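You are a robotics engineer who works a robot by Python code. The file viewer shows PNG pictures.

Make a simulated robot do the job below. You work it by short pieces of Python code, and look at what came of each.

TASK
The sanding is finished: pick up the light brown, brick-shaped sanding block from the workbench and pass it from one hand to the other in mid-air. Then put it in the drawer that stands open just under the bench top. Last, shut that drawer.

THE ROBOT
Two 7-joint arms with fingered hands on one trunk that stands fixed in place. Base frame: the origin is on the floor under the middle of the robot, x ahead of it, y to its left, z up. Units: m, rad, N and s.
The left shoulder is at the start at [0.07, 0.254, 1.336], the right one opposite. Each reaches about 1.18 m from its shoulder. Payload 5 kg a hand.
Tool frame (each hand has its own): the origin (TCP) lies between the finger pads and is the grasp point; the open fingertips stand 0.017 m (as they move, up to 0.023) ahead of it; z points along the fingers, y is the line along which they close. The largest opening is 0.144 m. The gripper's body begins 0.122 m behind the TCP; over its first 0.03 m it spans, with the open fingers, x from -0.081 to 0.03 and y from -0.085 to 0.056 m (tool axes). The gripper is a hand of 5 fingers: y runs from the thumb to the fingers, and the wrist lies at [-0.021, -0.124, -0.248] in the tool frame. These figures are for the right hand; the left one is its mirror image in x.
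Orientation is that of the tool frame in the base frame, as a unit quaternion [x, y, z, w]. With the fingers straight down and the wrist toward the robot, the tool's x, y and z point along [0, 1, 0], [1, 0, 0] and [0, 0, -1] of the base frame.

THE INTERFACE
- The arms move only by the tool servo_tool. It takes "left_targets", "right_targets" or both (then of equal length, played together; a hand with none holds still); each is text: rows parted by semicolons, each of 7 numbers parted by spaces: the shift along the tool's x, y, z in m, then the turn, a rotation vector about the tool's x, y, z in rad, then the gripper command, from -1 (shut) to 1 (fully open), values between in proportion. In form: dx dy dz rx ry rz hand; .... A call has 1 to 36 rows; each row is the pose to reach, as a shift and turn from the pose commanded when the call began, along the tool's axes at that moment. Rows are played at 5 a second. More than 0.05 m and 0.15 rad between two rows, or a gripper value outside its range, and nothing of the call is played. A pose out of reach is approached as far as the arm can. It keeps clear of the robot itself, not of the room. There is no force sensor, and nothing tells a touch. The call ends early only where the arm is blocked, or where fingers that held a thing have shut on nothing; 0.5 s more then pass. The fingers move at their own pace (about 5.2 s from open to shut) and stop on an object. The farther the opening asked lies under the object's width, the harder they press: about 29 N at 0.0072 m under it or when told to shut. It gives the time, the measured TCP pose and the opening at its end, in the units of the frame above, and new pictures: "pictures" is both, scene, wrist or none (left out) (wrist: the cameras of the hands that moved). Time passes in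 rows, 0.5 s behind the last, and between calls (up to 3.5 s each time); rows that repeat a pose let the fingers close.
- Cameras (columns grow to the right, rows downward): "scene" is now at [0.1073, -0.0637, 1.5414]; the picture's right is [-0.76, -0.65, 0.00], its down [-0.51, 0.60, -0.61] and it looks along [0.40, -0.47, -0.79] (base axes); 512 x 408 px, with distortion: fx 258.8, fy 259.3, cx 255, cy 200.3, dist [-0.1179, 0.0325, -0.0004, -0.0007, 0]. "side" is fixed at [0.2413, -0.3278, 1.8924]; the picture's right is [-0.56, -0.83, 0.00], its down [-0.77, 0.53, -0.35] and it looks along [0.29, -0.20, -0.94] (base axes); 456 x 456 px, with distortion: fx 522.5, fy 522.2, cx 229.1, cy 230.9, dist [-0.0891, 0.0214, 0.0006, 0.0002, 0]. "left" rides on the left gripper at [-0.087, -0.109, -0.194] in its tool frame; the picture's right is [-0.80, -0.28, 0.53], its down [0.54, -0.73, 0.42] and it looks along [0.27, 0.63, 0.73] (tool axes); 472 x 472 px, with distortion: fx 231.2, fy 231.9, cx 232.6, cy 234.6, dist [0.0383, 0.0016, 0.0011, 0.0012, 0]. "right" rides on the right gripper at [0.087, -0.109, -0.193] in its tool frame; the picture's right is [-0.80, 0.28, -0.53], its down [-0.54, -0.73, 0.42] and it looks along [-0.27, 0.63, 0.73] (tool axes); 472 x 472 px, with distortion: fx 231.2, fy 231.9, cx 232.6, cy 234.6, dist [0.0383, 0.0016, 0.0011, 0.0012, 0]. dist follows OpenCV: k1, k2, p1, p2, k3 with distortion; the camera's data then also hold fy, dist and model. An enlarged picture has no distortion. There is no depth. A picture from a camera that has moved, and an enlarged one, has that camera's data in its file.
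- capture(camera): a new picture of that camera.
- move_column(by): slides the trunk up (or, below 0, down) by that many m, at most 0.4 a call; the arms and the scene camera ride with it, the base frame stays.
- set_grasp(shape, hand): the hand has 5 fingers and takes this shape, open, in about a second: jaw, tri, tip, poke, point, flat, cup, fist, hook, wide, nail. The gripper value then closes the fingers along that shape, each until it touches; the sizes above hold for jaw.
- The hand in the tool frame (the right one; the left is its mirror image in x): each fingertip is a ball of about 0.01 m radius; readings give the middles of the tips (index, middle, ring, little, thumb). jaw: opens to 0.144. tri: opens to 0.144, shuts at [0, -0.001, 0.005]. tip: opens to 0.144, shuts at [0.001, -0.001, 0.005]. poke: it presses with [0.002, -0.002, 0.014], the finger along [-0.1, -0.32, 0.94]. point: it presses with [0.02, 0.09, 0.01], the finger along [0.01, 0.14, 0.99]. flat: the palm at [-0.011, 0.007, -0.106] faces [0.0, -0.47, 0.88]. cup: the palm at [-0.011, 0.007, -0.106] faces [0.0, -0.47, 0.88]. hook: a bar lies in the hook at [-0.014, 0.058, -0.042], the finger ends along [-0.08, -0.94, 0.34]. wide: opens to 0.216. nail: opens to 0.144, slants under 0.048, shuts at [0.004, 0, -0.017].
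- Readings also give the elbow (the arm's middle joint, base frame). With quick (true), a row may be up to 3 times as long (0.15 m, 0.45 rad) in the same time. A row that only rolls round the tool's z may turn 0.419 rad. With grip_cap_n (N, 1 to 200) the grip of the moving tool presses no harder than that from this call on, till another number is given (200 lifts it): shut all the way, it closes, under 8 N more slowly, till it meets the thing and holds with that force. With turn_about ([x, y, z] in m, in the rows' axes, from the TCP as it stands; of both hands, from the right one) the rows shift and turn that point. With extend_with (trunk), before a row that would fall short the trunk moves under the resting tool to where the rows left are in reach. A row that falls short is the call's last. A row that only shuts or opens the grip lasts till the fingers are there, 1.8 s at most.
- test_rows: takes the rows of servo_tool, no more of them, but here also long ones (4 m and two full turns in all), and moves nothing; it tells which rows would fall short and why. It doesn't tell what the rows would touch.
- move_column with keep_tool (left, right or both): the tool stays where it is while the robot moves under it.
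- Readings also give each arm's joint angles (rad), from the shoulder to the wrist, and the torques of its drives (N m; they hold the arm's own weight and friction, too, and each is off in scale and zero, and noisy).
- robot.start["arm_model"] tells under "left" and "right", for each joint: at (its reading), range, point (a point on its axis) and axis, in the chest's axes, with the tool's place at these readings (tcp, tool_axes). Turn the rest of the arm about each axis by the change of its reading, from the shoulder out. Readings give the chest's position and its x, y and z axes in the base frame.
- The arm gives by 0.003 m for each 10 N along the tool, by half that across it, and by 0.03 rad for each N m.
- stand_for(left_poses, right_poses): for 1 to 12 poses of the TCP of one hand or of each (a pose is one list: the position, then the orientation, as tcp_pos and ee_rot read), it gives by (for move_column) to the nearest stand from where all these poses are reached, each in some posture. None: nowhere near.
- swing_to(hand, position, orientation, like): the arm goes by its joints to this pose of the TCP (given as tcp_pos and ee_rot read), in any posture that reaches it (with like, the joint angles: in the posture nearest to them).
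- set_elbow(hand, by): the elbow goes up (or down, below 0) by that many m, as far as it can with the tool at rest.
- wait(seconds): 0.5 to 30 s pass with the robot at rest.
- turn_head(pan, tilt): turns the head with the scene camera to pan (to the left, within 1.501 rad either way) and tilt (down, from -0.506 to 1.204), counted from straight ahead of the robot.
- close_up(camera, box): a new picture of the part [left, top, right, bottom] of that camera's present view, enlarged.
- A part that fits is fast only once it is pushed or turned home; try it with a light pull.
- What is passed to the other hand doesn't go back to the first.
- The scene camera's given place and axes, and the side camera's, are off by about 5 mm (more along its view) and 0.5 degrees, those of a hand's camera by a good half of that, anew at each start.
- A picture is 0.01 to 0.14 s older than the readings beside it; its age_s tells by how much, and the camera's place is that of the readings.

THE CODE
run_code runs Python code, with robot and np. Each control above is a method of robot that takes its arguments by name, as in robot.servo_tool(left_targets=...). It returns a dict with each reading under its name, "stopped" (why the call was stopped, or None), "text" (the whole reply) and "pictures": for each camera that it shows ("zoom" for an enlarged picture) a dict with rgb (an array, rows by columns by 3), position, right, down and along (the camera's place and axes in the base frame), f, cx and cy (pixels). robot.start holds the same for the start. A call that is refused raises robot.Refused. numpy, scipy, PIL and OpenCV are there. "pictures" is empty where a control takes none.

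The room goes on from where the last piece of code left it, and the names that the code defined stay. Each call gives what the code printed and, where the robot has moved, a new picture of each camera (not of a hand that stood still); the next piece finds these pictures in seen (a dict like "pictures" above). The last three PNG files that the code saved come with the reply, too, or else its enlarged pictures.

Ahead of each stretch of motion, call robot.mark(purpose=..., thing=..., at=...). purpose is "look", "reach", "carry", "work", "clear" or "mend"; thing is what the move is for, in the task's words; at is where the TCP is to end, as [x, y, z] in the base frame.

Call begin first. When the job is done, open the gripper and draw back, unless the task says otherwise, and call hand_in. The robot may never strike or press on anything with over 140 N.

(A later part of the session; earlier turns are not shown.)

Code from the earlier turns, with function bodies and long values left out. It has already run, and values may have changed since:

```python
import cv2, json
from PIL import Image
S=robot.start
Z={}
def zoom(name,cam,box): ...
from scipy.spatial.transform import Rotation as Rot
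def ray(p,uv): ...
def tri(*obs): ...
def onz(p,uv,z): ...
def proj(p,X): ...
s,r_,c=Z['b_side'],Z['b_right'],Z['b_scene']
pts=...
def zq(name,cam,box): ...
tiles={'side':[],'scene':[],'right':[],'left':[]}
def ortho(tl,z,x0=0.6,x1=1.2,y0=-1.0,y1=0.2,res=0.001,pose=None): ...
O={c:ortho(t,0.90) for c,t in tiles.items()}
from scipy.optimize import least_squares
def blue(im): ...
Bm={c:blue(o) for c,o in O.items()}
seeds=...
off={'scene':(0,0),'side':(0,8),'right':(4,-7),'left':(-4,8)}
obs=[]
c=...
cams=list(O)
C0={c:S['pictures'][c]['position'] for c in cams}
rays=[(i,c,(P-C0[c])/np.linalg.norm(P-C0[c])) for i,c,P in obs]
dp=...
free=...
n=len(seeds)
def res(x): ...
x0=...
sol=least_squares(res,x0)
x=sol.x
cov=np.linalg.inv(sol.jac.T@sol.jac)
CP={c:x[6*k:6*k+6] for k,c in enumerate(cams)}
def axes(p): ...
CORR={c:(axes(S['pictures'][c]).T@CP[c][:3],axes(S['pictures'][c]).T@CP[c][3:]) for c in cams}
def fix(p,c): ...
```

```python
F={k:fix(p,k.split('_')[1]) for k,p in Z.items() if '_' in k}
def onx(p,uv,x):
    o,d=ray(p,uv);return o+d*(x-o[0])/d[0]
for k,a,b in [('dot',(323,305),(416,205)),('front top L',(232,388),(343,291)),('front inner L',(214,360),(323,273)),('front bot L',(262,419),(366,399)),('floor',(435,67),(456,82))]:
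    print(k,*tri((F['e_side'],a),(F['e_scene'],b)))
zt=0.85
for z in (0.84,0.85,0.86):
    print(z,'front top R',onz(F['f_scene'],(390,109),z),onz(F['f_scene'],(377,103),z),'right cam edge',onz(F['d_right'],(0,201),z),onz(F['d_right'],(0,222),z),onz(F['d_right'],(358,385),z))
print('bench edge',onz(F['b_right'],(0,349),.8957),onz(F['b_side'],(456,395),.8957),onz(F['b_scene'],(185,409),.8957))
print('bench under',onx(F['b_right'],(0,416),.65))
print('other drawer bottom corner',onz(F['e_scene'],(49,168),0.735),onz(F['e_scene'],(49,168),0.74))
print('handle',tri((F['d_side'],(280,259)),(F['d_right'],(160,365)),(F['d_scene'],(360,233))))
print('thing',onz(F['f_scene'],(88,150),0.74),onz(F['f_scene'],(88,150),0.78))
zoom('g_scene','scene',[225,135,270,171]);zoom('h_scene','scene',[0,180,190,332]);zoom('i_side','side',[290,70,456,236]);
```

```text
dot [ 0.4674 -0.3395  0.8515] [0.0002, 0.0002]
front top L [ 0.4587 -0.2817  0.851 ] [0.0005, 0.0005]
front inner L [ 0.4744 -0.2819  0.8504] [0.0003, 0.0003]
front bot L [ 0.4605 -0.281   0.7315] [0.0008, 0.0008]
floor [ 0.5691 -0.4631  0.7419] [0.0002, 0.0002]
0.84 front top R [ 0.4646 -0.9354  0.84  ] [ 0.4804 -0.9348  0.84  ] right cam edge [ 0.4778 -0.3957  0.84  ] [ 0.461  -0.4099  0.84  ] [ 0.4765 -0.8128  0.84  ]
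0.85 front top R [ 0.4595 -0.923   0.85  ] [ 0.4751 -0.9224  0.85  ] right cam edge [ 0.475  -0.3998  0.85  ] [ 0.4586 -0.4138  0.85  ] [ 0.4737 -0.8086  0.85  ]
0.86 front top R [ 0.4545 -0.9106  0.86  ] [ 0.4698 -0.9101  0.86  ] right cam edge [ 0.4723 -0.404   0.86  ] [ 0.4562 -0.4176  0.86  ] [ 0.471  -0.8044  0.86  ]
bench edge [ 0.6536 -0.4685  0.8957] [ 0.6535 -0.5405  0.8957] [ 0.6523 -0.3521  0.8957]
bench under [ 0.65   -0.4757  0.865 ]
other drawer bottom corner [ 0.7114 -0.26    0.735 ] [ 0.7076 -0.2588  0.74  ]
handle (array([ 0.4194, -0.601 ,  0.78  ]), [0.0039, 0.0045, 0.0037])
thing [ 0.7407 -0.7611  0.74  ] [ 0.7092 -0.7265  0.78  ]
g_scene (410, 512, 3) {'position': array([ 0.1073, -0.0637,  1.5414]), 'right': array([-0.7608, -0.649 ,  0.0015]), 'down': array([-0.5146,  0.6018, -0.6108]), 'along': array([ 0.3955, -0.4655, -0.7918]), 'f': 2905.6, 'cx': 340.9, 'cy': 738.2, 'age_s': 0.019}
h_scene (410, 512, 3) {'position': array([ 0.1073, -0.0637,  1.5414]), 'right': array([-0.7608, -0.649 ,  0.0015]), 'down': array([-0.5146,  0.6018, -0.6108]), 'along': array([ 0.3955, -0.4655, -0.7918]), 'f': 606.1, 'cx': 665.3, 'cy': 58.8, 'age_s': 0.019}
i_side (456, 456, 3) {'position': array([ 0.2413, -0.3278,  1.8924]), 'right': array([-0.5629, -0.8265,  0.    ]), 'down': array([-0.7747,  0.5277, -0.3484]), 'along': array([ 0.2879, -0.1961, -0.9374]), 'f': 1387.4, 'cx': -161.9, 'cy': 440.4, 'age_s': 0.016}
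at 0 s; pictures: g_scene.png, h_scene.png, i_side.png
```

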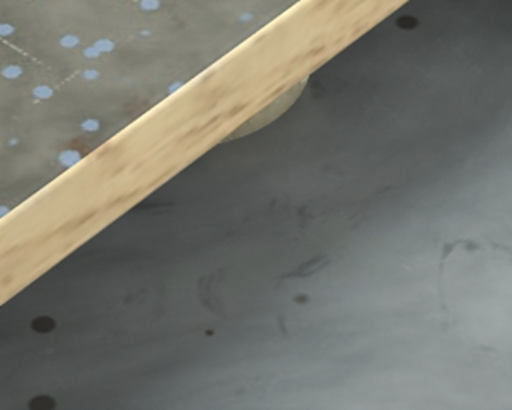

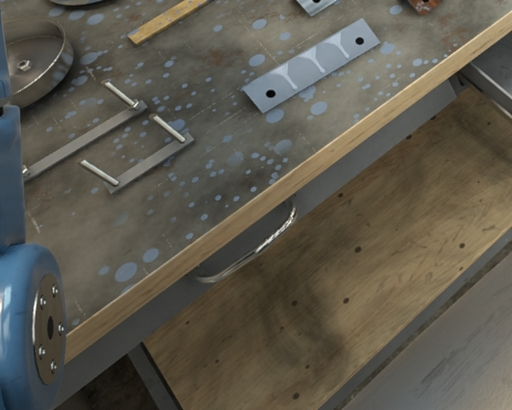

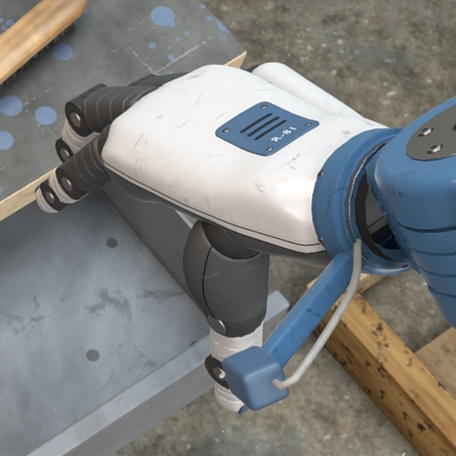

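```python
from scipy.spatial.transform import Slerp
AM=S['arm_model']
def fk(h,q,st=S):
    m=AM[h];R=np.eye(3);t=np.zeros(3);P=[];A=[]
    for i in range(7):
        p=np.array(m['point'][i]);a=np.array(m['axis'][i]);a=a/np.linalg.norm(a)
        P.append(R@p+t);A.append(R@a)
        Ri=Rot.from_rotvec(a*(q[i]-m['at'][i])).as_matrix();t=R@(p-Ri@p)+t;R=R@Ri
    Cc=np.array(st['chest axes']).T;c0=np.array(st['chest position'])
    return Cc@(R@np.array(m['tcp'])+t)+c0,Cc@R@np.array(m['tool_axes']).T,np.array(P)@Cc.T+c0,np.array(A)@Cc.T
for h in('left','right'):
    p,R,P,A=fk(h,S[h+'_joint angles']);print(h,p,S[h+'_tcp_pos'],P[3],S[h+'_elbow'])
def jac(h,q,st=S):
    p,R,P,A=fk(h,q,st);return np.vstack([np.cross(A,p-P).T,A.T]),p,R
def ik(h,q,pt,Rt,it=30):
    q=np.array(q,float);rg=np.array(AM[h]['range'])
    for _ in range(it):
        J,p,R=jac(h,q);e=np.r_[pt-p,Rot.from_matrix(Rt@R.T).as_rotvec()]
        if np.linalg.norm(e)<1e-4:break
        q=np.clip(q+J.T@np.linalg.solve(J@J.T+1e-4*np.eye(6),e),rg[:,0]+.02,rg[:,1]-.02)
    return q,np.linalg.norm(e)
def ori(y,z):
    z=np.array(z,float);z/=np.linalg.norm(z);y=np.array(y,float);y-=z*(y@z);y/=np.linalg.norm(y);return np.stack([np.cross(y,z),y,z],1)
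def meas(st,h): return np.array(st[h+'_tcp_pos']),Rot.from_quat(st[h+'_ee_rot']).as_matrix()
CMD={h:meas(S,h) for h in('left','right')}
def gv(w): return float(np.clip(2*w/0.144-1,-1,1))
def rows(h,poses):
    p0,R0=CMD[h]
    return '; '.join(' '.join('%.5f'%v for v in np.r_[R0.T@(p-p0),Rot.from_matrix(R0.T@R).as_rotvec(),gv(w)]) for p,R,w in poses)
def follow(h,q,poses,n=12):
    p0,R0=fk(h,q)[:2]
    for p,R,w in poses:
        sl=Slerp([0,1],Rot.from_matrix([R0,R]));em=0
        for t in np.linspace(0,1,n+1)[1:]:
            q,e=ik(h,q,p0+(p-p0)*t,sl(t).as_matrix());em=max(e,em)
        P=fk(h,q)[2];print(h,p,'q',q.round(2),'err %.3f'%em,'elbow',P[3].round(2),'wrist',P[5].round(2));p0,R0=p,R
    return q
V=lambda *a:np.array(a,float)
yaw=np.radians(4.7);Rg=ori([np.cos(yaw),np.sin(yaw),0],[0,0,-1]);Bc=V(0.753,-0.5047,0.910)
pg=Bc-Rg@V(-0.012,0,0.010)
Rpl=ori([0,-1,0],[0,0,-1]);ppl=V(0.545,-0.45,0.768)
a=np.radians(30);Rpush=ori([0,-1,0],[np.cos(a),0,-np.sin(a)])
for phi in (0,-30,-50):
    f=np.radians(phi);H=V(0.55,-0.30,1.15)
    RR=ori([np.cos(f),0,np.sin(f)],[0,1,0]);RL=ori(RR[:,0],-RR[:,2])
    pR=H-RR@V(-0.012,0,0.010);pL=H-RL@V(0.012,0,0.012)
    Rs=[(pg+V(0,0,.08),Rg,.144),(pg,Rg,.144),(pg+V(0,0,.08),Rg,.1),(pR,RR,.1),(pR-RR[:,2]*.1,RR,.144),(V(.39,-.72,1.0),Rpush,0),(V(.39,-.72,.78),Rpush,0),(V(.70,-.72,.78),Rpush,0)]
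    Ls=[(pL-RL[:,2]*.1,RL,.1),(pL,RL,.1),(ppl+V(0,0,.2),Rpl,.05),(ppl,Rpl,.05)]
    print('phi',phi);follow('right',S['right_joint angles'],Rs);follow('left',S['left_joint angles'],Ls)
    print(robot.test_rows(right_targets=rows('right',Rs))['text']);print(robot.test_rows(left_targets=rows('left',Ls))['text'])
```

```text
left [ 0.8288 -0.0922  1.1899] [0.8336, -0.0962, 1.1875] [0.4906 0.166  1.144 ] [0.487, 0.1663, 1.146]
right [ 0.4504 -0.6886  1.1471] [0.4545, -0.6912, 1.144] [ 0.0553 -0.553   1.696 ] [0.055, -0.5523, 1.6969]
phi 0
right [ 0.752  -0.4927  1.    ] q [-0.76  2.49 -0.04  1.76  0.56 -0.03  1.87] err 0.000 elbow [ 0.35 -0.54  1.58] wrist [ 0.63 -0.52  1.25]
right [ 0.752  -0.4927  0.92  ] q [-0.94  2.38  0.1   1.71  0.49 -0.13  1.83] err 0.000 elbow [ 0.37 -0.58  1.51] wrist [ 0.63 -0.52  1.17]
right [ 0.752  -0.4927  1.    ] q [-0.76  2.49 -0.04  1.76  0.56 -0.03  1.87] err 0.000 elbow [ 0.35 -0.54  1.58] wrist [ 0.63 -0.52  1.25]
right [ 0.55  -0.31   1.162] q [-0.24  1.78 -0.4   2.11  0.87  0.73  1.99] err 0.000 elbow [ 0.12 -0.71  1.41] wrist [ 0.43 -0.56  1.14]
right [ 0.55  -0.41   1.162] q [-0.22  1.88 -0.54  1.93  0.83  0.99  2.09] err 0.000 elbow [ 0.13 -0.7   1.45] wrist [ 0.43 -0.66  1.14]
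right [ 0.39 -0.72  1.  ] q [ 0.06  2.05 -1.35  2.33  2.57  1.22  0.85] err 0.000 elbow [ 0.07 -0.69  1.52] wrist [ 0.16 -0.6   1.11]
right [ 0.39 -0.72  0.78] q [ 0.01  1.55 -1.37  1.93  2.47  1.29  0.8 ] err 0.000 elbow [ 0.08 -0.72  1.29] wrist [ 0.16 -0.6   0.89]
right [ 0.7  -0.72  0.78] q [ 0.4   1.23 -1.13  1.55  2.8   0.95  0.23] err 0.000 elbow [ 0.16 -0.68  1.17] wrist [ 0.47 -0.6   0.89]
left [ 0.538 -0.188  1.15 ] q [ 0.23  0.08 -0.51  1.82  2.28 -0.89 -1.54] err 0.000 elbow [0.21 0.27 0.89] wrist [0.56 0.06 1.03]
left [ 0.538 -0.288  1.15 ] q [ 0.28 -0.06 -0.6   1.7   2.22 -0.84 -1.61] err 0.000 elbow [0.23 0.2  0.89] wrist [ 0.56 -0.04  1.03]
left [ 0.545 -0.45   0.968] q [ 1.22 -0.26 -1.44  1.25  1.25 -1.03 -0.12] err 0.000 elbow [0.49 0.1  1.19] wrist [ 0.57 -0.33  1.22]
left [ 0.545 -0.45   0.768] q [ 0.99 -0.3  -1.56  0.99  1.21 -0.8  -0.33] err 0.000 elbow [0.44 0.08 1.1 ] wrist [ 0.57 -0.33  1.02]
every row is in reach
right fingertips at the last pose, as now bent (base frame): [[0.708, -0.8, 0.787], [0.697, -0.801, 0.764], [0.68, -0.802, 0.748], [0.647, -0.799, 0.741], [0.702, -0.636, 0.78]]
every row is in reach
left fingertips at the last pose, as now bent (base frame): [[0.535, -0.531, 0.764], [0.56, -0.532, 0.763], [0.583, -0.533, 0.769], [0.605, -0.53, 0.796], [0.544, -0.367, 0.766]]
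phi -30
right [ 0.752  -0.4927  1.    ] q [-0.76  2.49 -0.04  1.76  0.56 -0.03  1.87] err 0.000 elbow [ 0.35 -0.54  1.58] wrist [ 0.63 -0.52  1.25]
right [ 0.752  -0.4927  0.92  ] q [-0.94  2.38  0.1   1.71  0.49 -0.13  1.83] err 0.000 elbow [ 0.37 -0.58  1.51] wrist [ 0.63 -0.52  1.17]
right [ 0.752  -0.4927  1.    ] q [-0.76  2.49 -0.04  1.76  0.56 -0.03  1.87] err 0.000 elbow [ 0.35 -0.54  1.58] wrist [ 0.63 -0.52  1.25]
right [ 0.556  -0.31    1.1604] q [-0.4   2.17 -0.37  2.14  1.01  0.76  2.41] err 0.000 elbow [ 0.2  -0.65  1.55] wrist [ 0.44 -0.56  1.2 ]
right [ 0.556  -0.41    1.1604] q [-0.39  2.2  -0.52  1.96  0.89  0.98  2.53] err 0.000 elbow [ 0.2  -0.64  1.56] wrist [ 0.44 -0.66  1.2 ]
right [ 0.39 -0.72  1.  ] q [ 0.08  2.04 -1.37  2.33  2.57  1.21  0.84] err 0.000 elbow [ 0.06 -0.69  1.52] wrist [ 0.16 -0.6   1.11]
right [ 0.39 -0.72  0.78] q [ 0.03  1.55 -1.39  1.93  2.47  1.29  0.8 ] err 0.000 elbow [ 0.08 -0.72  1.29] wrist [ 0.16 -0.6   0.89]
right [ 0.7  -0.72  0.78] q [ 0.42  1.23 -1.16  1.55  2.81  0.95  0.23] err 0.000 elbow [ 0.16 -0.68  1.17] wrist [ 0.47 -0.6   0.89]
left [ 0.5396 -0.188   1.156 ] q [ 0.13  0.1  -0.54  1.98  2.04 -0.54 -0.94] err 0.000 elbow [0.16 0.28 0.88] wrist [0.5  0.06 1.04]
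left [ 0.5396 -0.288   1.156 ] q [ 0.17 -0.05 -0.64  1.86  1.97 -0.48 -1.01] err 0.000 elbow [0.18 0.21 0.88] wrist [ 0.5  -0.04  1.04]
left [ 0.545 -0.45   0.968] q [ 1.19 -0.26 -1.4   1.25  1.21 -1.06 -0.13] err 0.000 elbow [0.48 0.1  1.18] wrist [ 0.57 -0.33  1.22]
left [ 0.545 -0.45   0.768] q [ 0.97 -0.31 -1.52  0.99  1.17 -0.83 -0.35] err 0.000 elbow [0.43 0.08 1.09] wrist [ 0.57 -0.33  1.02]
every row is in reach
right fingertips at the last pose, as now bent (base frame): [[0.708, -0.8, 0.787], [0.697, -0.801, 0.764], [0.68, -0.802, 0.748], [0.647, -0.799, 0.741], [0.702, -0.636, 0.78]]
every row is in reach
left fingertips at the last pose, as now bent (base frame): [[0.535, -0.531, 0.764], [0.56, -0.532, 0.763], [0.583, -0.533, 0.769], [0.605, -0.53, 0.796], [0.544, -0.367, 0.766]]
phi -50
right [ 0.752  -0.4927  1.    ] q [-0.76  2.49 -0.04  1.76  0.56 -0.03  1.87] err 0.000 elbow [ 0.35 -0.54  1.58] wrist [ 0.63 -0.52  1.25]
right [ 0.752  -0.4927  0.92  ] q [-0.94  2.38  0.1   1.71  0.49 -0.13  1.83] err 0.000 elbow [ 0.37 -0.58  1.51] wrist [ 0.63 -0.52  1.17]
right [ 0.752  -0.4927  1.    ] q [-0.76  2.49 -0.04  1.76  0.56 -0.03  1.87] err 0.000 elbow [ 0.35 -0.54  1.58] wrist [ 0.63 -0.52  1.25]
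right [ 0.5592 -0.31    1.1577] q [-0.45  2.36 -0.37  2.11  0.9   0.8   2.85] err 0.019 elbow [ 0.24 -0.59  1.61] wrist [ 0.46 -0.56  1.24]
right [ 0.5592 -0.41    1.1577] q [-0.45  2.34 -0.51  1.93  0.79  1.01  2.92] err 0.000 elbow [ 0.24 -0.6   1.6 ] wrist [ 0.46 -0.66  1.24]
right [ 0.39 -0.72  1.  ] q [ 0.2   2.03 -1.45  2.33  2.57  1.18  0.78] err 0.000 elbow [ 0.04 -0.69  1.51] wrist [ 0.16 -0.6   1.11]
right [ 0.39 -0.72  0.78] q [ 0.16  1.55 -1.52  1.93  2.47  1.29  0.81] err 0.000 elbow [ 0.08 -0.72  1.29] wrist [ 0.16 -0.6   0.89]
right [ 0.7  -0.72  0.78] q [ 0.51  1.24 -1.28  1.55  2.82  0.96  0.28] err 0.000 elbow [ 0.17 -0.69  1.18] wrist [ 0.47 -0.6   0.89]
left [ 0.5423 -0.188   1.1592] q [ 0.08  0.09 -0.54  2.09  1.47 -0.42 -0.15] err 0.000 elbow [0.14 0.28 0.87] wrist [0.46 0.06 1.06]
left [ 0.5423 -0.288   1.1592] q [ 0.12 -0.07 -0.65  1.97  1.32 -0.37 -0.14] err 0.000 elbow [0.15 0.2  0.88] wrist [ 0.46 -0.04  1.06]
left [ 0.545 -0.45   0.968] q [ 0.98 -0.32 -1.15  1.25  0.97 -1.26 -0.25] err 0.000 elbow [0.44 0.07 1.11] wrist [ 0.57 -0.33  1.22]
left [ 0.545 -0.45   0.768] q [ 0.8  -0.33 -1.26  0.99  0.93 -0.98 -0.46] err 0.000 elbow [0.39 0.07 1.04] wrist [ 0.57 -0.33  1.02]
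every row is in reach
right fingertips at the last pose, as now bent (base frame): [[0.708, -0.8, 0.787], [0.697, -0.801, 0.764], [0.68, -0.802, 0.748], [0.647, -0.799, 0.741], [0.702, -0.636, 0.78]]
every row is in reach
left fingertips at the last pose, as now bent (base frame): [[0.535, -0.531, 0.764], [0.56, -0.532, 0.763], [0.583, -0.533, 0.769], [0.605, -0.53, 0.796], [0.544, -0.367, 0.766]]
at 0 s; pictures: scene, side
```

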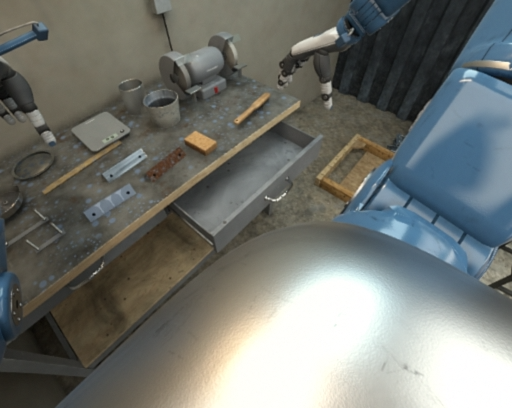

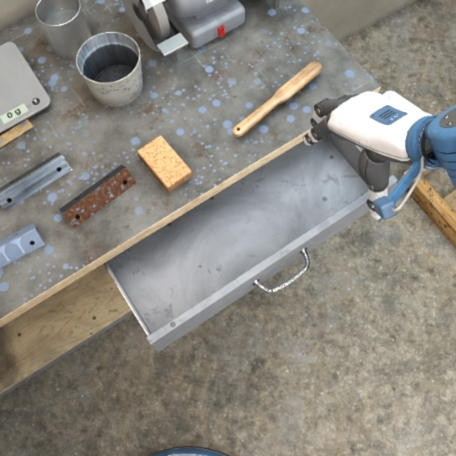

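```python
from math import comb
W={'left':0.144,'right':0.144}
def ease(t): t=np.clip(t,0,1);return t*t*(3-2*t)
def bez(P,s): n=len(P)-1;return sum(comb(n,i)*(1-s)**(n-i)*s**i*np.array(P[i]) for i in range(n+1))
def arc(h,ctrl,R1,w1,n,rspan=(0,1),wspan=(0,1),start=None):
    p0,R0,w0=start or (*CMD[h],W[h]);sl=Slerp([0,1],Rot.from_matrix([R0,R1]));out=[]
    for t in np.linspace(0,1,n+1)[1:]:
        out.append((bez([p0]+list(ctrl),ease(t)),sl(ease((t-rspan[0])/(rspan[1]-rspan[0]))).as_matrix(),w0+(w1-w0)*np.clip((t-wspan[0])/(wspan[1]-wspan[0]),0,1)))
    return out
def steps(h,ps):
    P=[CMD[h][0]]+[p[0] for p in ps];R=[CMD[h][1]]+[p[1] for p in ps]
    return max(np.linalg.norm(np.diff(P,axis=0),axis=1)),max(Rot.from_matrix(a.T@b).magnitude() for a,b in zip(R,R[1:]))
LOG=[]
def go(left=None,right=None,**kw):
    global ST
    d={h:ps for h,ps in(('left',left),('right',right)) if ps}
    r=robot.servo_tool(**{h+'_targets':rows(h,ps) for h,ps in d.items()},**kw);ST=r;LOG.append(r)
    print('stopped:',r['stopped'],'t',r['t'],'chest',r['chest position'])
    for h,ps in d.items():
        CMD[h]=ps[-1][:2];W[h]=ps[-1][2]
    for h in('left','right'):
        p,R=meas(r,h);print(h,p,'err',p-CMD[h][0],Rot.from_matrix(R@CMD[h][1].T).as_rotvec(),'w',r[h+'_width'])
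        if h in d: print('  q',r[h+'_joint angles'],'tau',r[h+'_joint torques'],'elbow',r[h+'_elbow'],'\n  tips',np.array(r[h+'_fingertips']).tolist())
    return r
pre=pg+V(0,0,0.055)
ps=arc('right',[V(0.60,-0.59,1.13),pre+V(0,0,0.11),pre],Rg,0.144,14)
print(steps('right',ps))
robot.mark(purpose='reach',thing='sanding block',at=pg.tolist())
r=go(right=ps);print(r['text'])
```

```text
(np.float64(0.049749789816237636), 0.008731783912073186)
stopped: None t 4.1 chest [0.0086, -0.0034, 1.3348]
left [ 0.8332 -0.0962  1.1877] err [-0.0004  0.      0.0002] [0. 0. 0.] w 0.1436
right [ 0.7514 -0.4932  0.979 ] err [-0.0006 -0.0005  0.004 ] [-0.0015  0.0014 -0.0029] w 0.1439
  q [-0.78, 2.45, -0.01, 1.778, 0.576, -0.082, 1.815] tau [34.66, 17.79, 12.18, -8.45, 0.05, -0.57, 0.15] elbow [0.348, -0.5491, 1.5664] 
  tips [[0.0091, 0.0806, 0.005], [-0.0151, 0.082, 0.0062], [-0.0392, 0.0831, 0.0], [-0.0612, 0.0799, -0.0264], [-0.0001, -0.0823, 0.0023]]
t: 4.1
left_tcp_pos: [0.8332, -0.0962, 1.1877]
left_ee_rot: [0.707, 0.707, 0.0, -0.001]
left_width: 0.1436
left_shape: jaw
left_fingertips: [[-0.0089, 0.0807, 0.0054], [0.0167, 0.0818, 0.0057], [0.0388, 0.0831, 0.0003], [0.0603, 0.0804, -0.0256], [0.0005, -0.0829, 0.003]]
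left_joint angles: [1.08, -0.15, -0.564, 1.463, 0.115, -1.902, 0.611]
left_joint torques: [45.35, -6.91, 7.95, 13.01, -1.06, 2.35, 0.25]
left_elbow: [0.4886, 0.1654, 1.1459]
right_tcp_pos: [0.7514, -0.4932, 0.979]
right_ee_rot: [0.679, 0.735, -0.001, 0.0]
right_width: 0.1439
right_shape: jaw
right_fingertips: [[0.0091, 0.0806, 0.005], [-0.0151, 0.082, 0.0062], [-0.0392, 0.0831, 0.0], [-0.0612, 0.0799, -0.0264], [-0.0001, -0.0823, 0.0023]]
right_joint angles: [-0.78, 2.45, -0.01, 1.778, 0.576, -0.082, 1.815]
right_joint torques: [34.66, 17.79, 12.18, -8.45, 0.05, -0.57, 0.15]
right_elbow: [0.348, -0.5491, 1.5664]
right joints allow a turn about the tool's z of: [2.094, -1.571]
trunk travel left (down, up): [-0.433, 0.507]
chest position: [0.0086, -0.0034, 1.3348]
chest axes: [[1.0, 0.0, -0.0061], [0.0, 1.0, 0.0026], [0.0061, -0.0026, 1.0]]
head pan, tilt: [-0.864, 0.908]
at 4 s; pictures: scene, right, side
```

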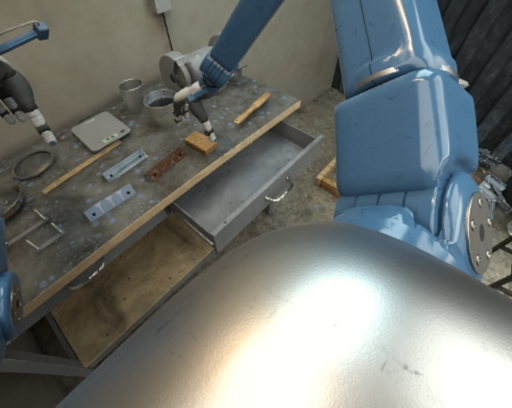

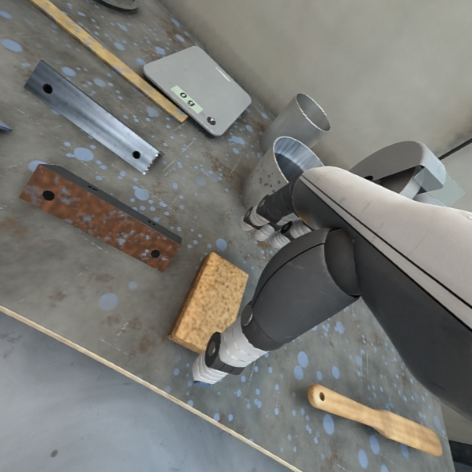

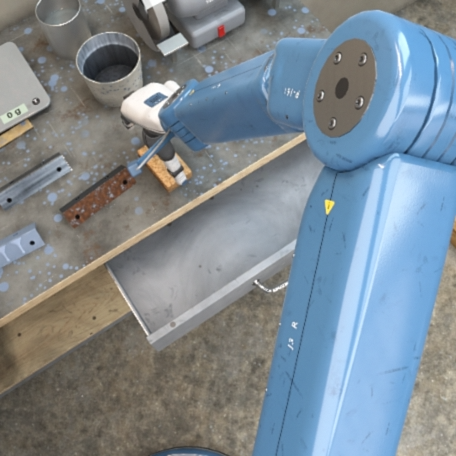

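```python
tiles['right2']=[zq('t','right',[x,y,x+170,y+170]) for x in (0,150,300) for y in (0,150,300)]
print({a:b for a,b in tiles['right2'][0].items() if a!='rgb'})
p2=tiles['right2'][0];q2=fix(p2,'right')
O2=ortho(tiles['right2'],0.8957,pose=q2);Image.fromarray(O2).save('o3.png');B2=blue(O2)
PS=sol.x[25:25+2*n].reshape(n,2);rays2=[]
for i,(u,v) in enumerate(seeds):
    T=Bm['scene'][v-15:v+16,u-15:u+16];uu=int(round((0.2-PS[i,1])*1000));vv=int(round((1.2-PS[i,0])*1000));w=24
    if vv-w<0 or uu+w>=1200 or (O2[vv-16:vv+16,uu-16:uu+16].sum(-1)==0).any():continue
    m=cv2.matchTemplate(B2[vv-w:vv+w+1,uu-w:uu+w+1],T,cv2.TM_CCOEFF_NORMED);j,k=np.unravel_index(m.argmax(),m.shape)
    if m.max()<0.8 or not(0<j<m.shape[0]-1 and 0<k<m.shape[1]-1): continue
    dj=0.5*(m[j-1,k]-m[j+1,k])/(m[j-1,k]-2*m[j,k]+m[j+1,k]);dk=0.5*(m[j,k-1]-m[j,k+1])/(m[j,k-1]-2*m[j,k]+m[j,k+1])
    P=np.array([1.2-(vv-w+15+j+dj)*.001,0.2-(uu-w+15+k+dk)*.001,0.8957]);print(i,P[:2],P[:2]-PS[i])
    d=P-q2['position'];d=axes(p2)@axes(q2).T@d;rays2.append((i,d/np.linalg.norm(d)))
M2=axes(p2)@axes(S['pictures']['right']).T
def res2(x):
    y=x[:-6];e6=x[-6:];cp=y[12:18];P=y[25:25+2*n].reshape(n,2);T=p2['position']+M2@cp[:3]+e6[:3];Rm=Rot.from_rotvec(M2@cp[3:]+e6[3:]).as_matrix()
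    out=[res(y),e6[:3]/0.0005,e6[3:]/0.0015]
    for i,d in rays2:
        e=np.r_[P[i],y[24]]-T;out.append((e/np.linalg.norm(e)-Rm@d)/0.001)
    return np.concatenate(out)
sol2=least_squares(res2,np.r_[sol.x,np.zeros(6)]);x=sol2.x[:-6];cov=np.linalg.inv(sol2.jac.T@sol2.jac)
print(sol2.cost,x[:24].reshape(4,6),sol2.x[-6:],'bench',x[24],np.sqrt(cov[24,24]))
for k,X in zip(list(pts)+list(dp),x[25+2*n:].reshape(-1,3)):print(k,X)
CP={c:x[6*k:6*k+6] for k,c in enumerate(cams)}
CORR={c:(axes(S['pictures'][c]).T@CP[c][:3],axes(S['pictures'][c]).T@CP[c][3:]) for c in cams}
zoom('j_right','right',[140,240,300,400]);zoom('j_scene','scene',[150,80,250,160]);
```

```text
{'position': array([ 0.6364, -0.4141,  1.1709]), 'right': array([ 0.3475, -0.7706,  0.5343]), 'down': array([-0.6805, -0.5993, -0.4217]), 'along': array([ 0.6451, -0.217 , -0.7326]), 'f': 665.9, 'cx': 646.3, 'cy': 650.4, 'age_s': 0.022}
0 [ 1.1604 -0.4075] [-0.0041 -0.0012]
1 [ 1.0547 -0.4166] [-0.0038 -0.0012]
2 [ 0.9775 -0.2683] [-0.0034 -0.0015]
3 [ 0.8268 -0.2707] [-0.003  -0.0015]
4 [ 0.8293 -0.3526] [-0.0031 -0.0013]
9 [ 0.765 -0.675] [-0.0035 -0.0004]
10 [ 0.7101 -0.734 ] [-0.0037 -0.0004]
19 [ 1.0568 -0.1498] [-0.0036 -0.0019]
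20 [ 1.1437 -0.1789] [-0.004  -0.0017]
21 [ 0.9492 -0.1946] [-0.0032 -0.0017]
23 [ 0.6967 -0.407 ] [-0.0026 -0.0009]
17.327153347417138 [[ 0.0051 -0.0007 -0.0045  0.0002 -0.0029  0.0041]
 [ 0.0037 -0.0036  0.0006 -0.0015  0.0065  0.0072]
 [-0.0041  0.002   0.0013  0.0066  0.0065  0.0004]
 [ 0.0017 -0.0014 -0.0001 -0.0026 -0.0009  0.0022]] [ 0.0004  0.0002  0.0004  0.     -0.0017  0.0009] bench 0.8980878390128721 0.001722312186472075
farL [ 0.8024 -0.4699  0.9264]
farR [ 0.8072 -0.5296  0.9262]
nearR [ 0.6995 -0.5391  0.9252]
nearL [ 0.6935 -0.4778  0.9259]
nearRb [ 0.7018 -0.5388  0.8975]
nearLb [ 0.6951 -0.4778  0.8995]
spot [ 0.8065 -0.5748  0.8985]
hole [ 0.7613 -0.4131  0.9114]
hL [ 0.4556 -0.5363  0.7995]
hR [ 0.4561 -0.6651  0.7998]
fl1 [ 0.568  -0.4633  0.744 ]
fl2 [ 0.5424 -0.8023  0.7429]
fl3 [ 0.6233 -0.8871  0.7445]
j_right (472, 472, 3) {'position': array([ 0.6364, -0.4141,  1.1709]), 'right': array([ 0.3475, -0.7706,  0.5343]), 'down': array([-0.6805, -0.5993, -0.4217]), 'along': array([ 0.6451, -0.217 , -0.7326]), 'f': 685.2, 'cx': 273.1, 'cy': -11.3, 'age_s': 0.022}
j_scene (410, 512, 3) {'position': array([ 0.1095, -0.0627,  1.5413]), 'right': array([-0.7608, -0.649 ,  0.003 ]), 'down': array([-0.5154,  0.6014, -0.6105]), 'along': array([ 0.3944, -0.466 , -0.792 ]), 'f': 1247.0, 'cx': 531.9, 'cy': 603.7, 'age_s': 0.039}
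at 4 s; pictures: o3.png, j_right.png, j_scene.png
```

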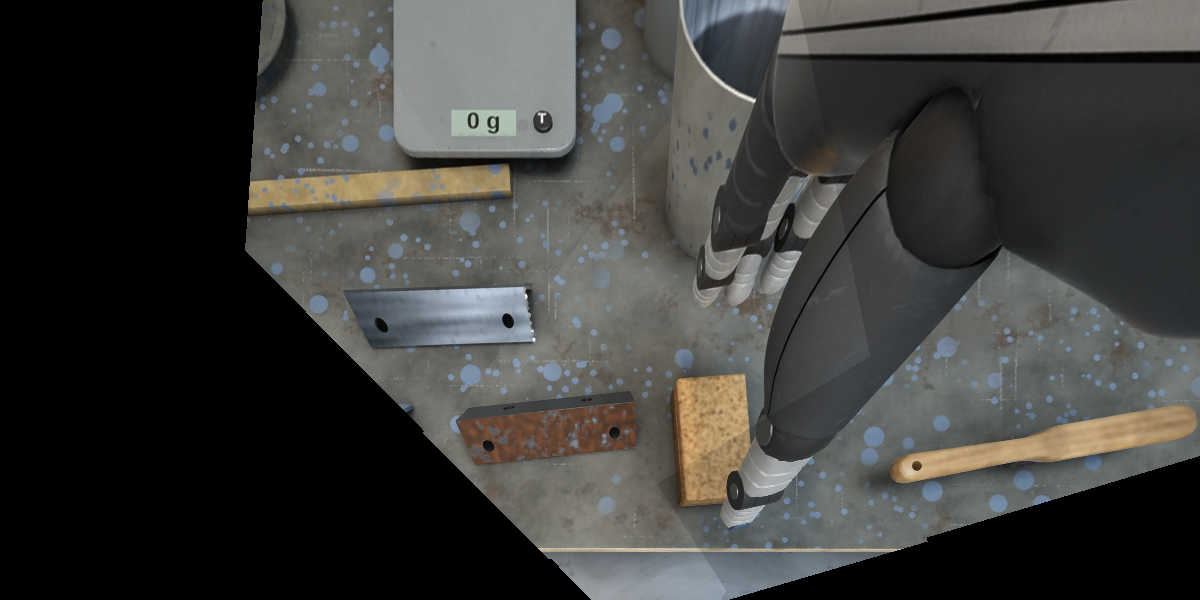

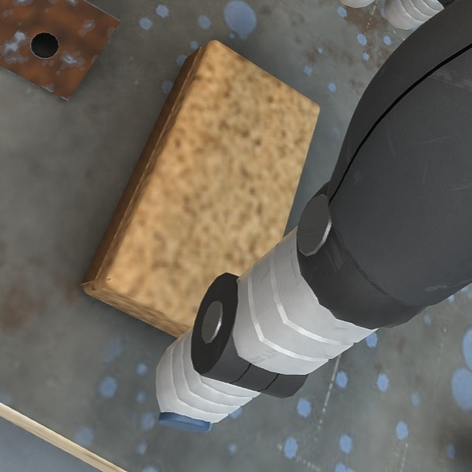

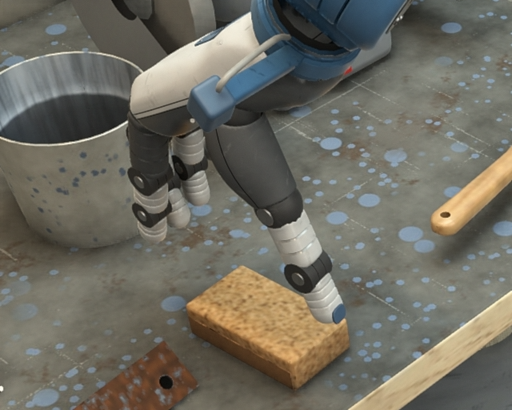

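```python
Bc=V(0.7503,-0.504,0.913);pg=Bc-Rg@V(-0.012,0,0.0);pg[2]=0.921
ps=arc('right',[pg],Rg,0.134,6,wspan=(0.3,1))
r=go(right=ps)
z=r['right_tcp_pos'][2]
if r['stopped'] is None and 0.9205<z<0.9255:
    r=go(right=[(pg,Rg,0.099)]*2,grip_cap_n=20)
zoom('k_right','right',[160,200,360,400]);zoom('k_scene','scene',[160,95,245,163]);
```

```text
stopped: None t 6.3 chest [0.0088, -0.0037, 1.3352]
left [ 0.8335 -0.0963  1.1875] err [-0.0001 -0.0001  0.    ] [0. 0. 0.] w 0.1436
right [ 0.749  -0.4926  0.9221] err [-0.0003 -0.0006  0.0011] [-0.0015  0.0014 -0.0029] w 0.1336
  q [-0.908, 2.365, 0.096, 1.749, 0.506, -0.154, 1.801] tau [35.31, 15.09, 14.16, -6.57, -0.27, -0.68, 0.12] elbow [0.3565, -0.5808, 1.5153] 
  tips [[0.0094, 0.077, 0.0052], [-0.0167, 0.0779, 0.0054], [-0.039, 0.078, -0.0002], [-0.0615, 0.0748, -0.0236], [0.0001, -0.0787, 0.004]]
stopped: None t 7.9 chest [0.0088, -0.0037, 1.3352]
left [ 0.8335 -0.0963  1.1875] err [-0.0001 -0.0001  0.    ] [0. 0. 0.] w 0.1436
right [ 0.7492 -0.4925  0.9223] err [-0.0001 -0.0005  0.0013] [-0.0015  0.0014 -0.0029] w 0.1061
  q [-0.908, 2.363, 0.098, 1.749, 0.506, -0.154, 1.801] tau [35.11, 15.3, 14.01, -6.44, -0.21, -0.66, 0.14] elbow [0.3562, -0.5831, 1.5138] 
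  tips [[0.0084, 0.0625, 0.0057], [-0.0166, 0.0635, 0.0057], [-0.0393, 0.0622, 0.0004], [-0.0598, 0.0609, -0.018], [0.0005, -0.0629, 0.0044]]
k_right (472, 472, 3) {'position': array([ 0.6335, -0.4148,  1.1151]), 'right': array([ 0.349 , -0.771 ,  0.5327]), 'down': array([-0.6798, -0.5996, -0.4222]), 'along': array([ 0.645 , -0.2148, -0.7334]), 'f': 551.1, 'cx': 172.4, 'cy': 84.7, 'age_s': 0.025}
k_scene (410, 512, 3) {'position': array([ 0.1098, -0.063 ,  1.5417]), 'right': array([-0.7608, -0.649 ,  0.003 ]), 'down': array([-0.5155,  0.6015, -0.6103]), 'along': array([ 0.3943, -0.4658, -0.7922]), 'f': 1484.3, 'cx': 566.4, 'cy': 623.4, 'age_s': 0.042}
at 8 s; pictures: scene, right, side, k_right.png, k_scene.png
```

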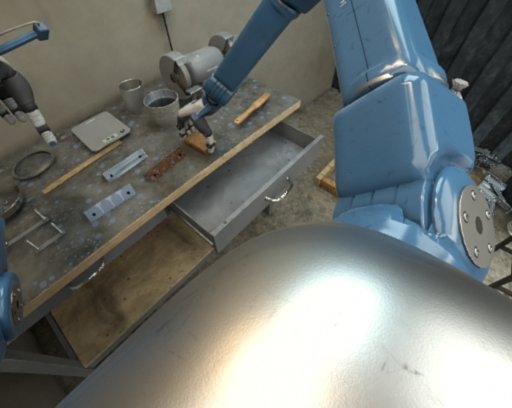

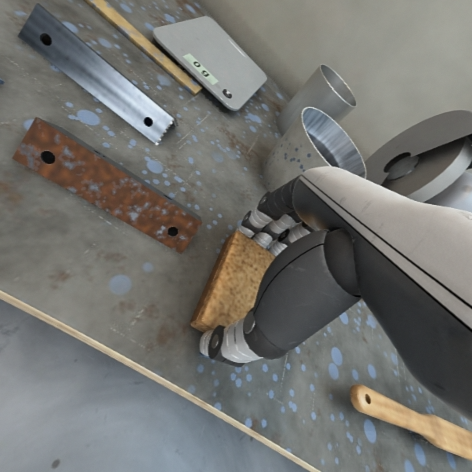

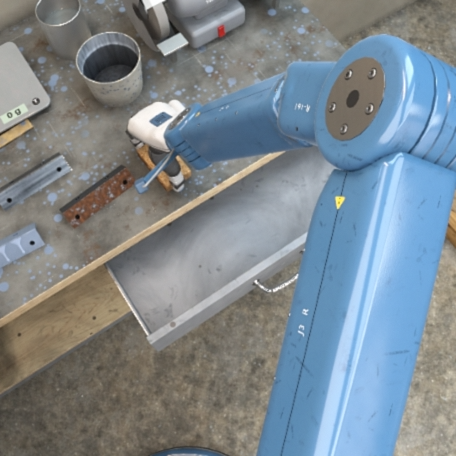

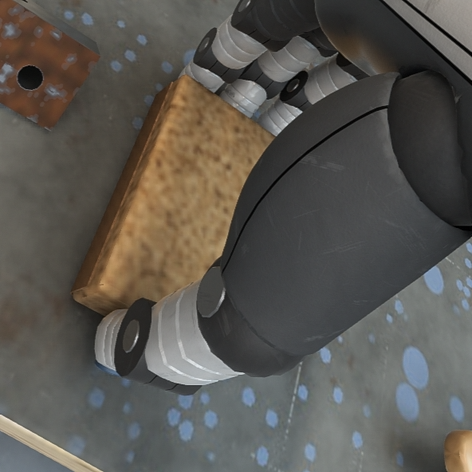

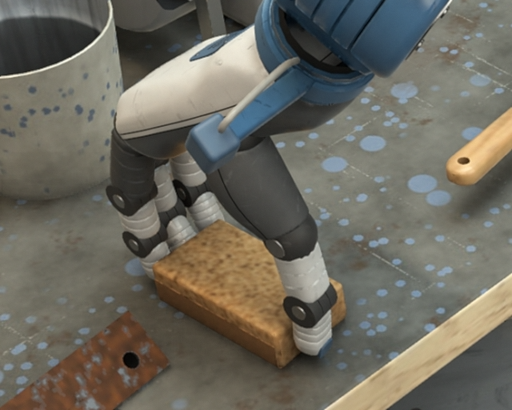

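```python
f=np.radians(-30);H=V(0.56,-0.32,1.14)
RR=ori([np.cos(f),0,np.sin(f)],[0,1,0]);RL=ori(RR[:,0],-RR[:,2])
bR=V(-0.012,0,0.009);bL=V(0.012,0,0.005)
pR=H-RR@bR;pL=H-RL@bL
N=24
Rs=arc('right',[pg+V(0,0,0.13),V(0.66,-0.44,1.12),pR],RR,0.099,N,rspan=(0.2,1))
Ls=arc('left',[V(0.66,-0.10,1.17),pL-RL[:,2]*0.15,pL-RL[:,2]*0.075],RL,0.105,N)
print(steps('right',Rs),steps('left',Ls),[round(float(np.linalg.norm(a[0]-b[0])),3) for a,b in zip(Rs,Ls)])
t=robot.test_rows(right_targets=rows('right',Rs),left_targets=rows('left',Ls));print(t['text'])
if 'every row is in reach' in t['text']:
    robot.mark(purpose='carry',thing='sanding block',at=pR.tolist())
    r=go(left=Ls,right=Rs)
```

```text
(np.float64(0.022036581541534154), 0.12954382507899048) (np.float64(0.023833299699687716), 0.1138112454894419) [0.483, 0.478, 0.47, 0.46, 0.449, 0.436, 0.421, 0.406, 0.389, 0.371, 0.351, 0.329, 0.307, 0.282, 0.257, 0.231, 0.205, 0.179, 0.155, 0.134, 0.116, 0.102, 0.094, 0.091]
every row is in reach
left fingertips at the last pose, as now bent (base frame): [[0.581, -0.244, 1.222], [0.603, -0.245, 1.21], [0.623, -0.239, 1.2], [0.641, -0.213, 1.186], [0.507, -0.242, 1.075]]
right fingertips at the last pose, as now bent (base frame): [[0.623, -0.322, 1.127], [0.612, -0.322, 1.106], [0.6, -0.328, 1.086], [0.588, -0.346, 1.069], [0.511, -0.323, 1.183]]
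stopped: None t 13.7 chest [0.0064, -0.0034, 1.3351]
left [ 0.5478 -0.2396  1.146 ] err [-0.0018  0.0004  0.    ] [-0.0004  0.0013 -0.0014] w 0.1043
  q [0.508, 0.358, -1.047, 1.902, 0.433, 0.309, 0.853] tau [27.77, -3.21, 12.91, 16.28, 0.23, 3.01, 0.03] elbow [0.3041, 0.3891, 0.9528] 
  tips [[-0.0082, 0.0622, 0.0056], [0.0157, 0.0631, 0.0054], [0.0395, 0.0637, -0.0001], [0.0615, 0.0652, -0.0201], [-0.0001, -0.0626, 0.0039]]
right [ 0.5657 -0.3277  1.1503] err [-0.0003  0.0013 -0.0001] [0.0017 0.0035 0.0026] w 0.1045
  q [-0.339, 2.051, -0.367, 2.1, 0.827, 0.681, 2.552] tau [20.64, 28.24, 15.89, -0.44, 1.06, 2.5, -0.18] elbow [0.1709, -0.6739, 1.5204] 
  tips [[0.0084, 0.0624, 0.0071], [-0.0166, 0.0635, 0.0057], [-0.0393, 0.0622, 0.0004], [-0.0598, 0.0609, -0.018], [0.0016, -0.0633, 0.0043]]
at 14 s; pictures: scene, right, left, side
```

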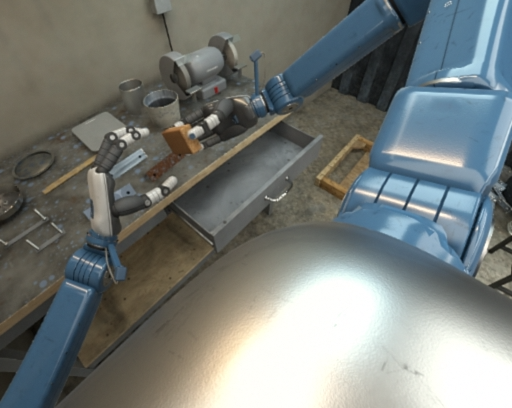

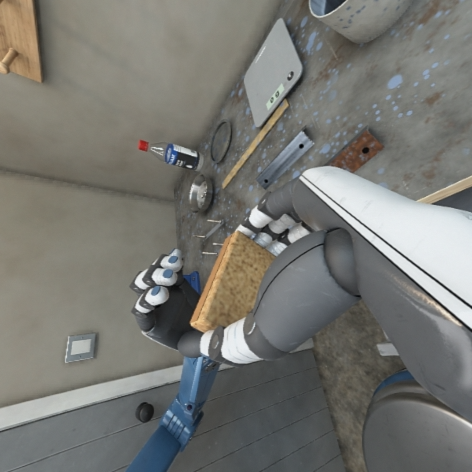

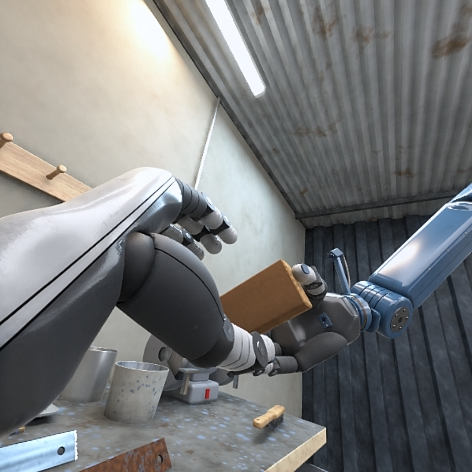

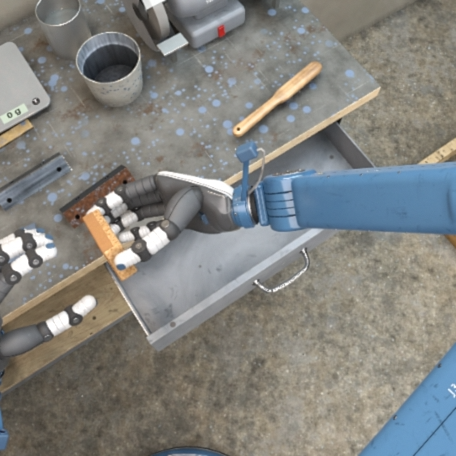

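```python
import itertools
DIM=V(0.061,0.109,0.029)
def overlay(p,cam,c,R,col=(255,0,0)):
    q=fix(p,cam);im=p['rgb'].copy();sg=np.array(list(itertools.product([-1,1],repeat=3)))
    uv=proj(q,c+(sg*DIM/2)@R.T)
    for i in range(8):
        for j in range(i):
            if np.abs(sg[i]-sg[j]).sum()==2: cv2.line(im,tuple(np.round(uv[i]).astype(int)),tuple(np.round(uv[j]).astype(int)),col,1,cv2.LINE_AA)
    return im
def pad(im,h=472,w=512):
    o=np.zeros((h,w,3),np.uint8);o[:im.shape[0],:im.shape[1]]=im[:h,:w];return o
def grid(ims,name):
    ims=[pad(i) for i in ims];Image.fromarray(np.vstack([np.hstack(ims[:2]),np.hstack(ims[2:])]) if len(ims)==4 else np.hstack(ims)).save(name)
pm,Rm=meas(ST,'right');cB=pm+Rm@bR
bx={'scene':[155,115,215,163],'side':[70,195,160,285],'left':[205,235,335,365],'right':[165,215,305,355]}
zz={c:zq('m_'+c,c,b) for c,b in bx.items()}
grid([zz[c]['rgb'] for c in bx],'raw.png');grid([overlay(zz[c],c,cB,Rm) for c in bx],'ov.png')
```

```text
at 14 s; pictures: raw.png, ov.png
```

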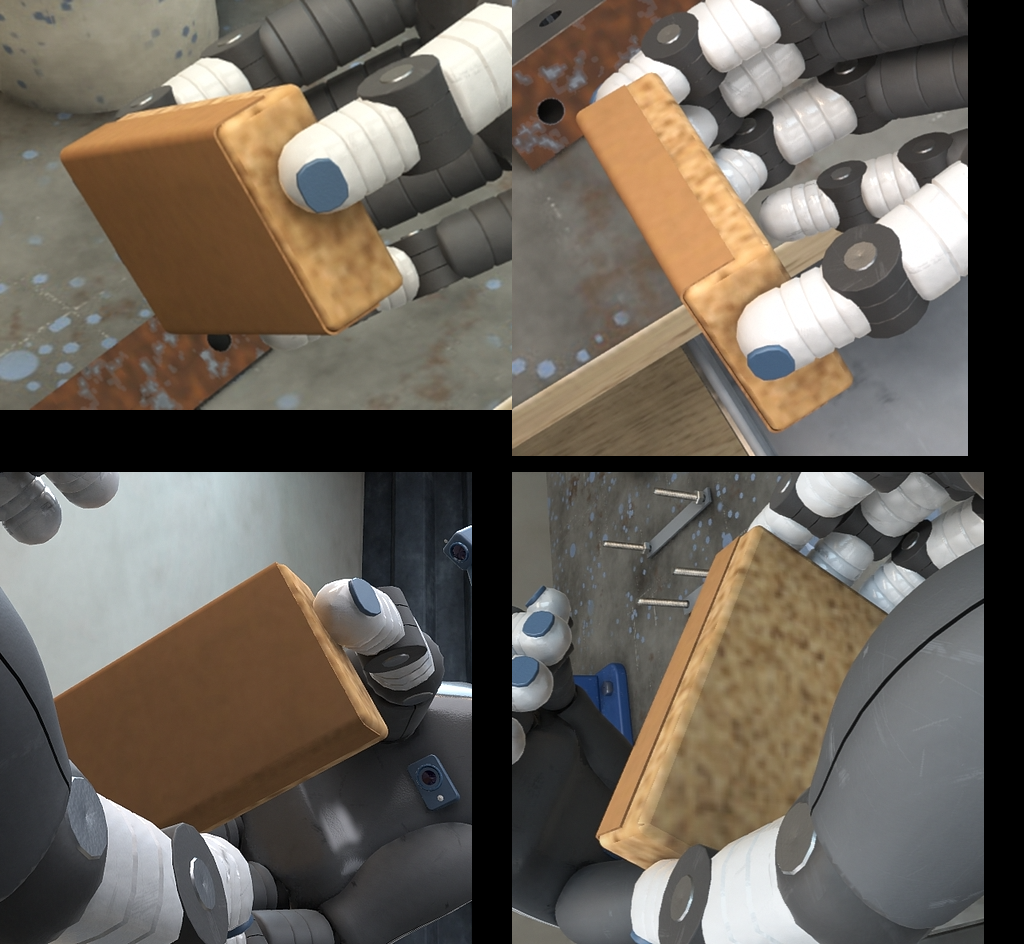

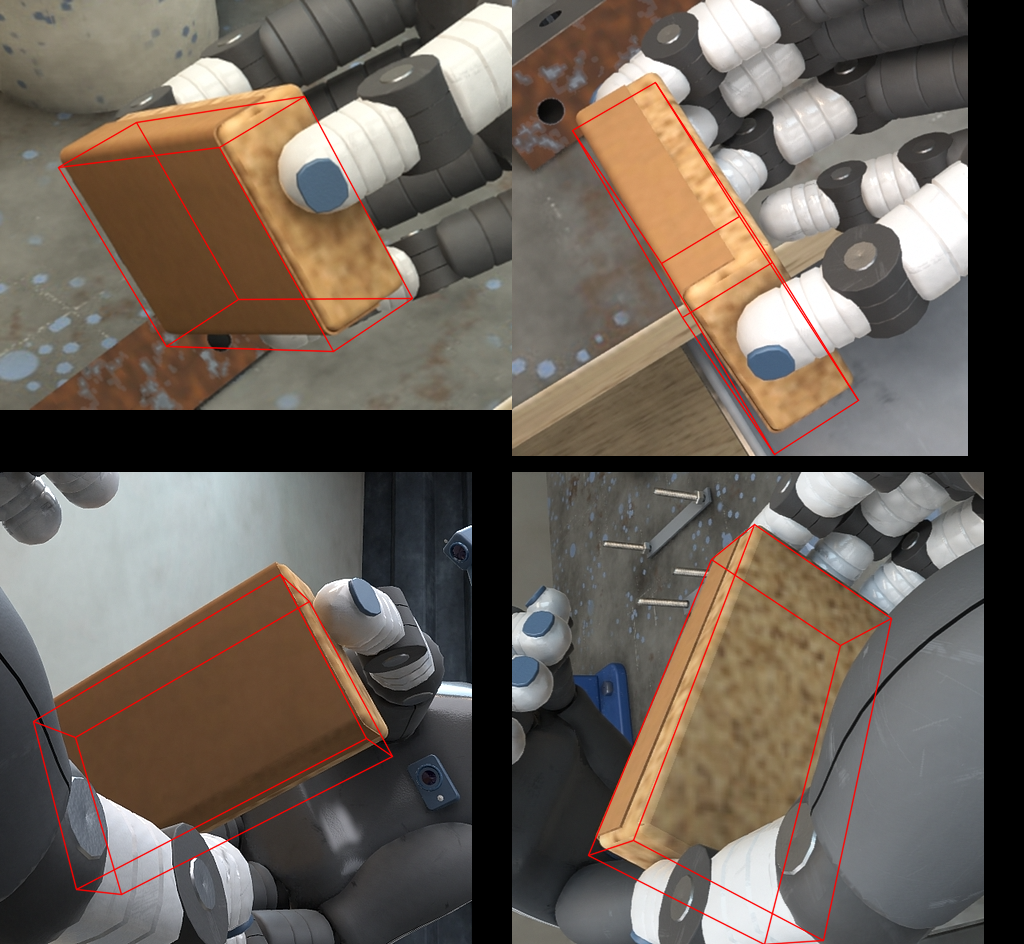

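```python
cor={'scene':[((1,1,1),(61,155)),((1,-1,1),(217,130)),((1,-1,-1),(298,82)),((-1,-1,-1),(404,285)),((-1,-1,1),(330,337)),((-1,1,1),(164,334))],
'side':[((1,1,1),(63,113)),((1,1,-1),(143,70)),((1,-1,1),(170,293)),((1,-1,-1),(258,245)),((-1,-1,-1),(343,385)),((-1,-1,1),(262,435))],
'left':[((1,-1,1),(277,89)),((-1,-1,1),(368,249)),((-1,-1,-1),(390,266))],
'right':[((1,1,-1),(243,50)),((1,1,1),(204,82)),((1,-1,1),(84,366)),((1,-1,-1),(122,352))]}
def rb(x):
    R=Rm@Rot.from_rotvec(x[3:6]).as_matrix();c=pm+Rm@x[:3]
    return np.concatenate([(proj(fix(zz[k],k),c+R@(np.array(s)*x[6:9]/2))[0]-uv) for k in cor for s,uv in cor[k]])
sb=least_squares(rb,np.r_[bR,0,0,0,DIM]);print(sb.x,np.abs(sb.fun).max(),sb.fun.std())
DIM=sb.x[6:9];cB=pm+Rm@sb.x[:3];RB=Rm@Rot.from_rotvec(sb.x[3:6]).as_matrix()
RL=ori(RB[:,0],-RB[:,2]);bL=V(0.012,0,0.007);pL=cB-RL@bL;print(cB,pL,Rot.from_matrix(CMD['left'][1].T@RL).as_rotvec())
tl=np.array(ST['left_fingertips']);tr=pm+np.array(ST['right_fingertips'])@Rm.T
for w in(0.104,0.08,0.052):
    t=tl.copy();t[:,1]=np.sign(t[:,1])*(w/2+0.01);print(w,np.linalg.norm((pL+t@RL.T)[:,None]-tr[None],axis=2).min(1))
```

```text
[-0.009   0.0012  0.007   0.0053  0.0213  0.0223  0.06    0.109   0.0273] 12.639781319407376 4.356684752685417
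[ 0.5622 -0.3207  1.1419] [ 0.552  -0.3138  1.1483] [ 0.0214  0.0084 -0.0258]
0.104 [0.0691 0.0716 0.055  0.0522 0.0796]
0.08 [0.0605 0.0651 0.0462 0.0428 0.0775]
0.052 [0.0521 0.0597 0.0381 0.0339 0.0696]
at 14 s; pictures: none, as the robot has not moved
```

```python
bL=V(0.012,0,0.008);pL=cB-RL@bL+V(0.001,0,0)
robot.mark(purpose='reach',thing='sanding block',at=pL.tolist())
ps=arc('left',[pL],RL,0.084,7,wspan=(0.4,1))+[(pL,RL,0.050)]*2
r=go(left=ps,grip_cap_n=20)
bx={'scene':[145,108,225,172],'side':[50,185,170,305],'left':[165,205,325,365],'right':[155,205,315,365]}
zz={c:zq('n_'+c,c,b) for c,b in bx.items()}
grid([zz[c]['rgb'] for c in bx],'raw.png')
```

```text
stopped: None t 17.2 chest [0.0063, -0.0038, 1.3351]
left [ 0.5503 -0.3113  1.1492] err [-0.0027  0.0015  0.0008] [-0.0021 -0.0052  0.0037] w 0.0558
  q [0.52, 0.209, -1.058, 1.82, 0.417, 0.232, 0.812] tau [29.17, -8.28, 11.72, 16.72, 0.31, 3.11, 0.2] elbow [0.3132, 0.3218, 0.9402] 
  tips [[-0.009, 0.0385, 0.0051], [0.015, 0.0385, 0.0067], [0.0385, 0.0377, -0.0005], [0.0609, 0.036, -0.0165], [-0.0005, -0.0394, 0.0041]]
right [ 0.5656 -0.3277  1.1504] err [-0.0004  0.0013  0.    ] [ 0.0019  0.0066 -0.0005] w 0.1039
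at 17 s; pictures: scene, left, side, raw.png
```

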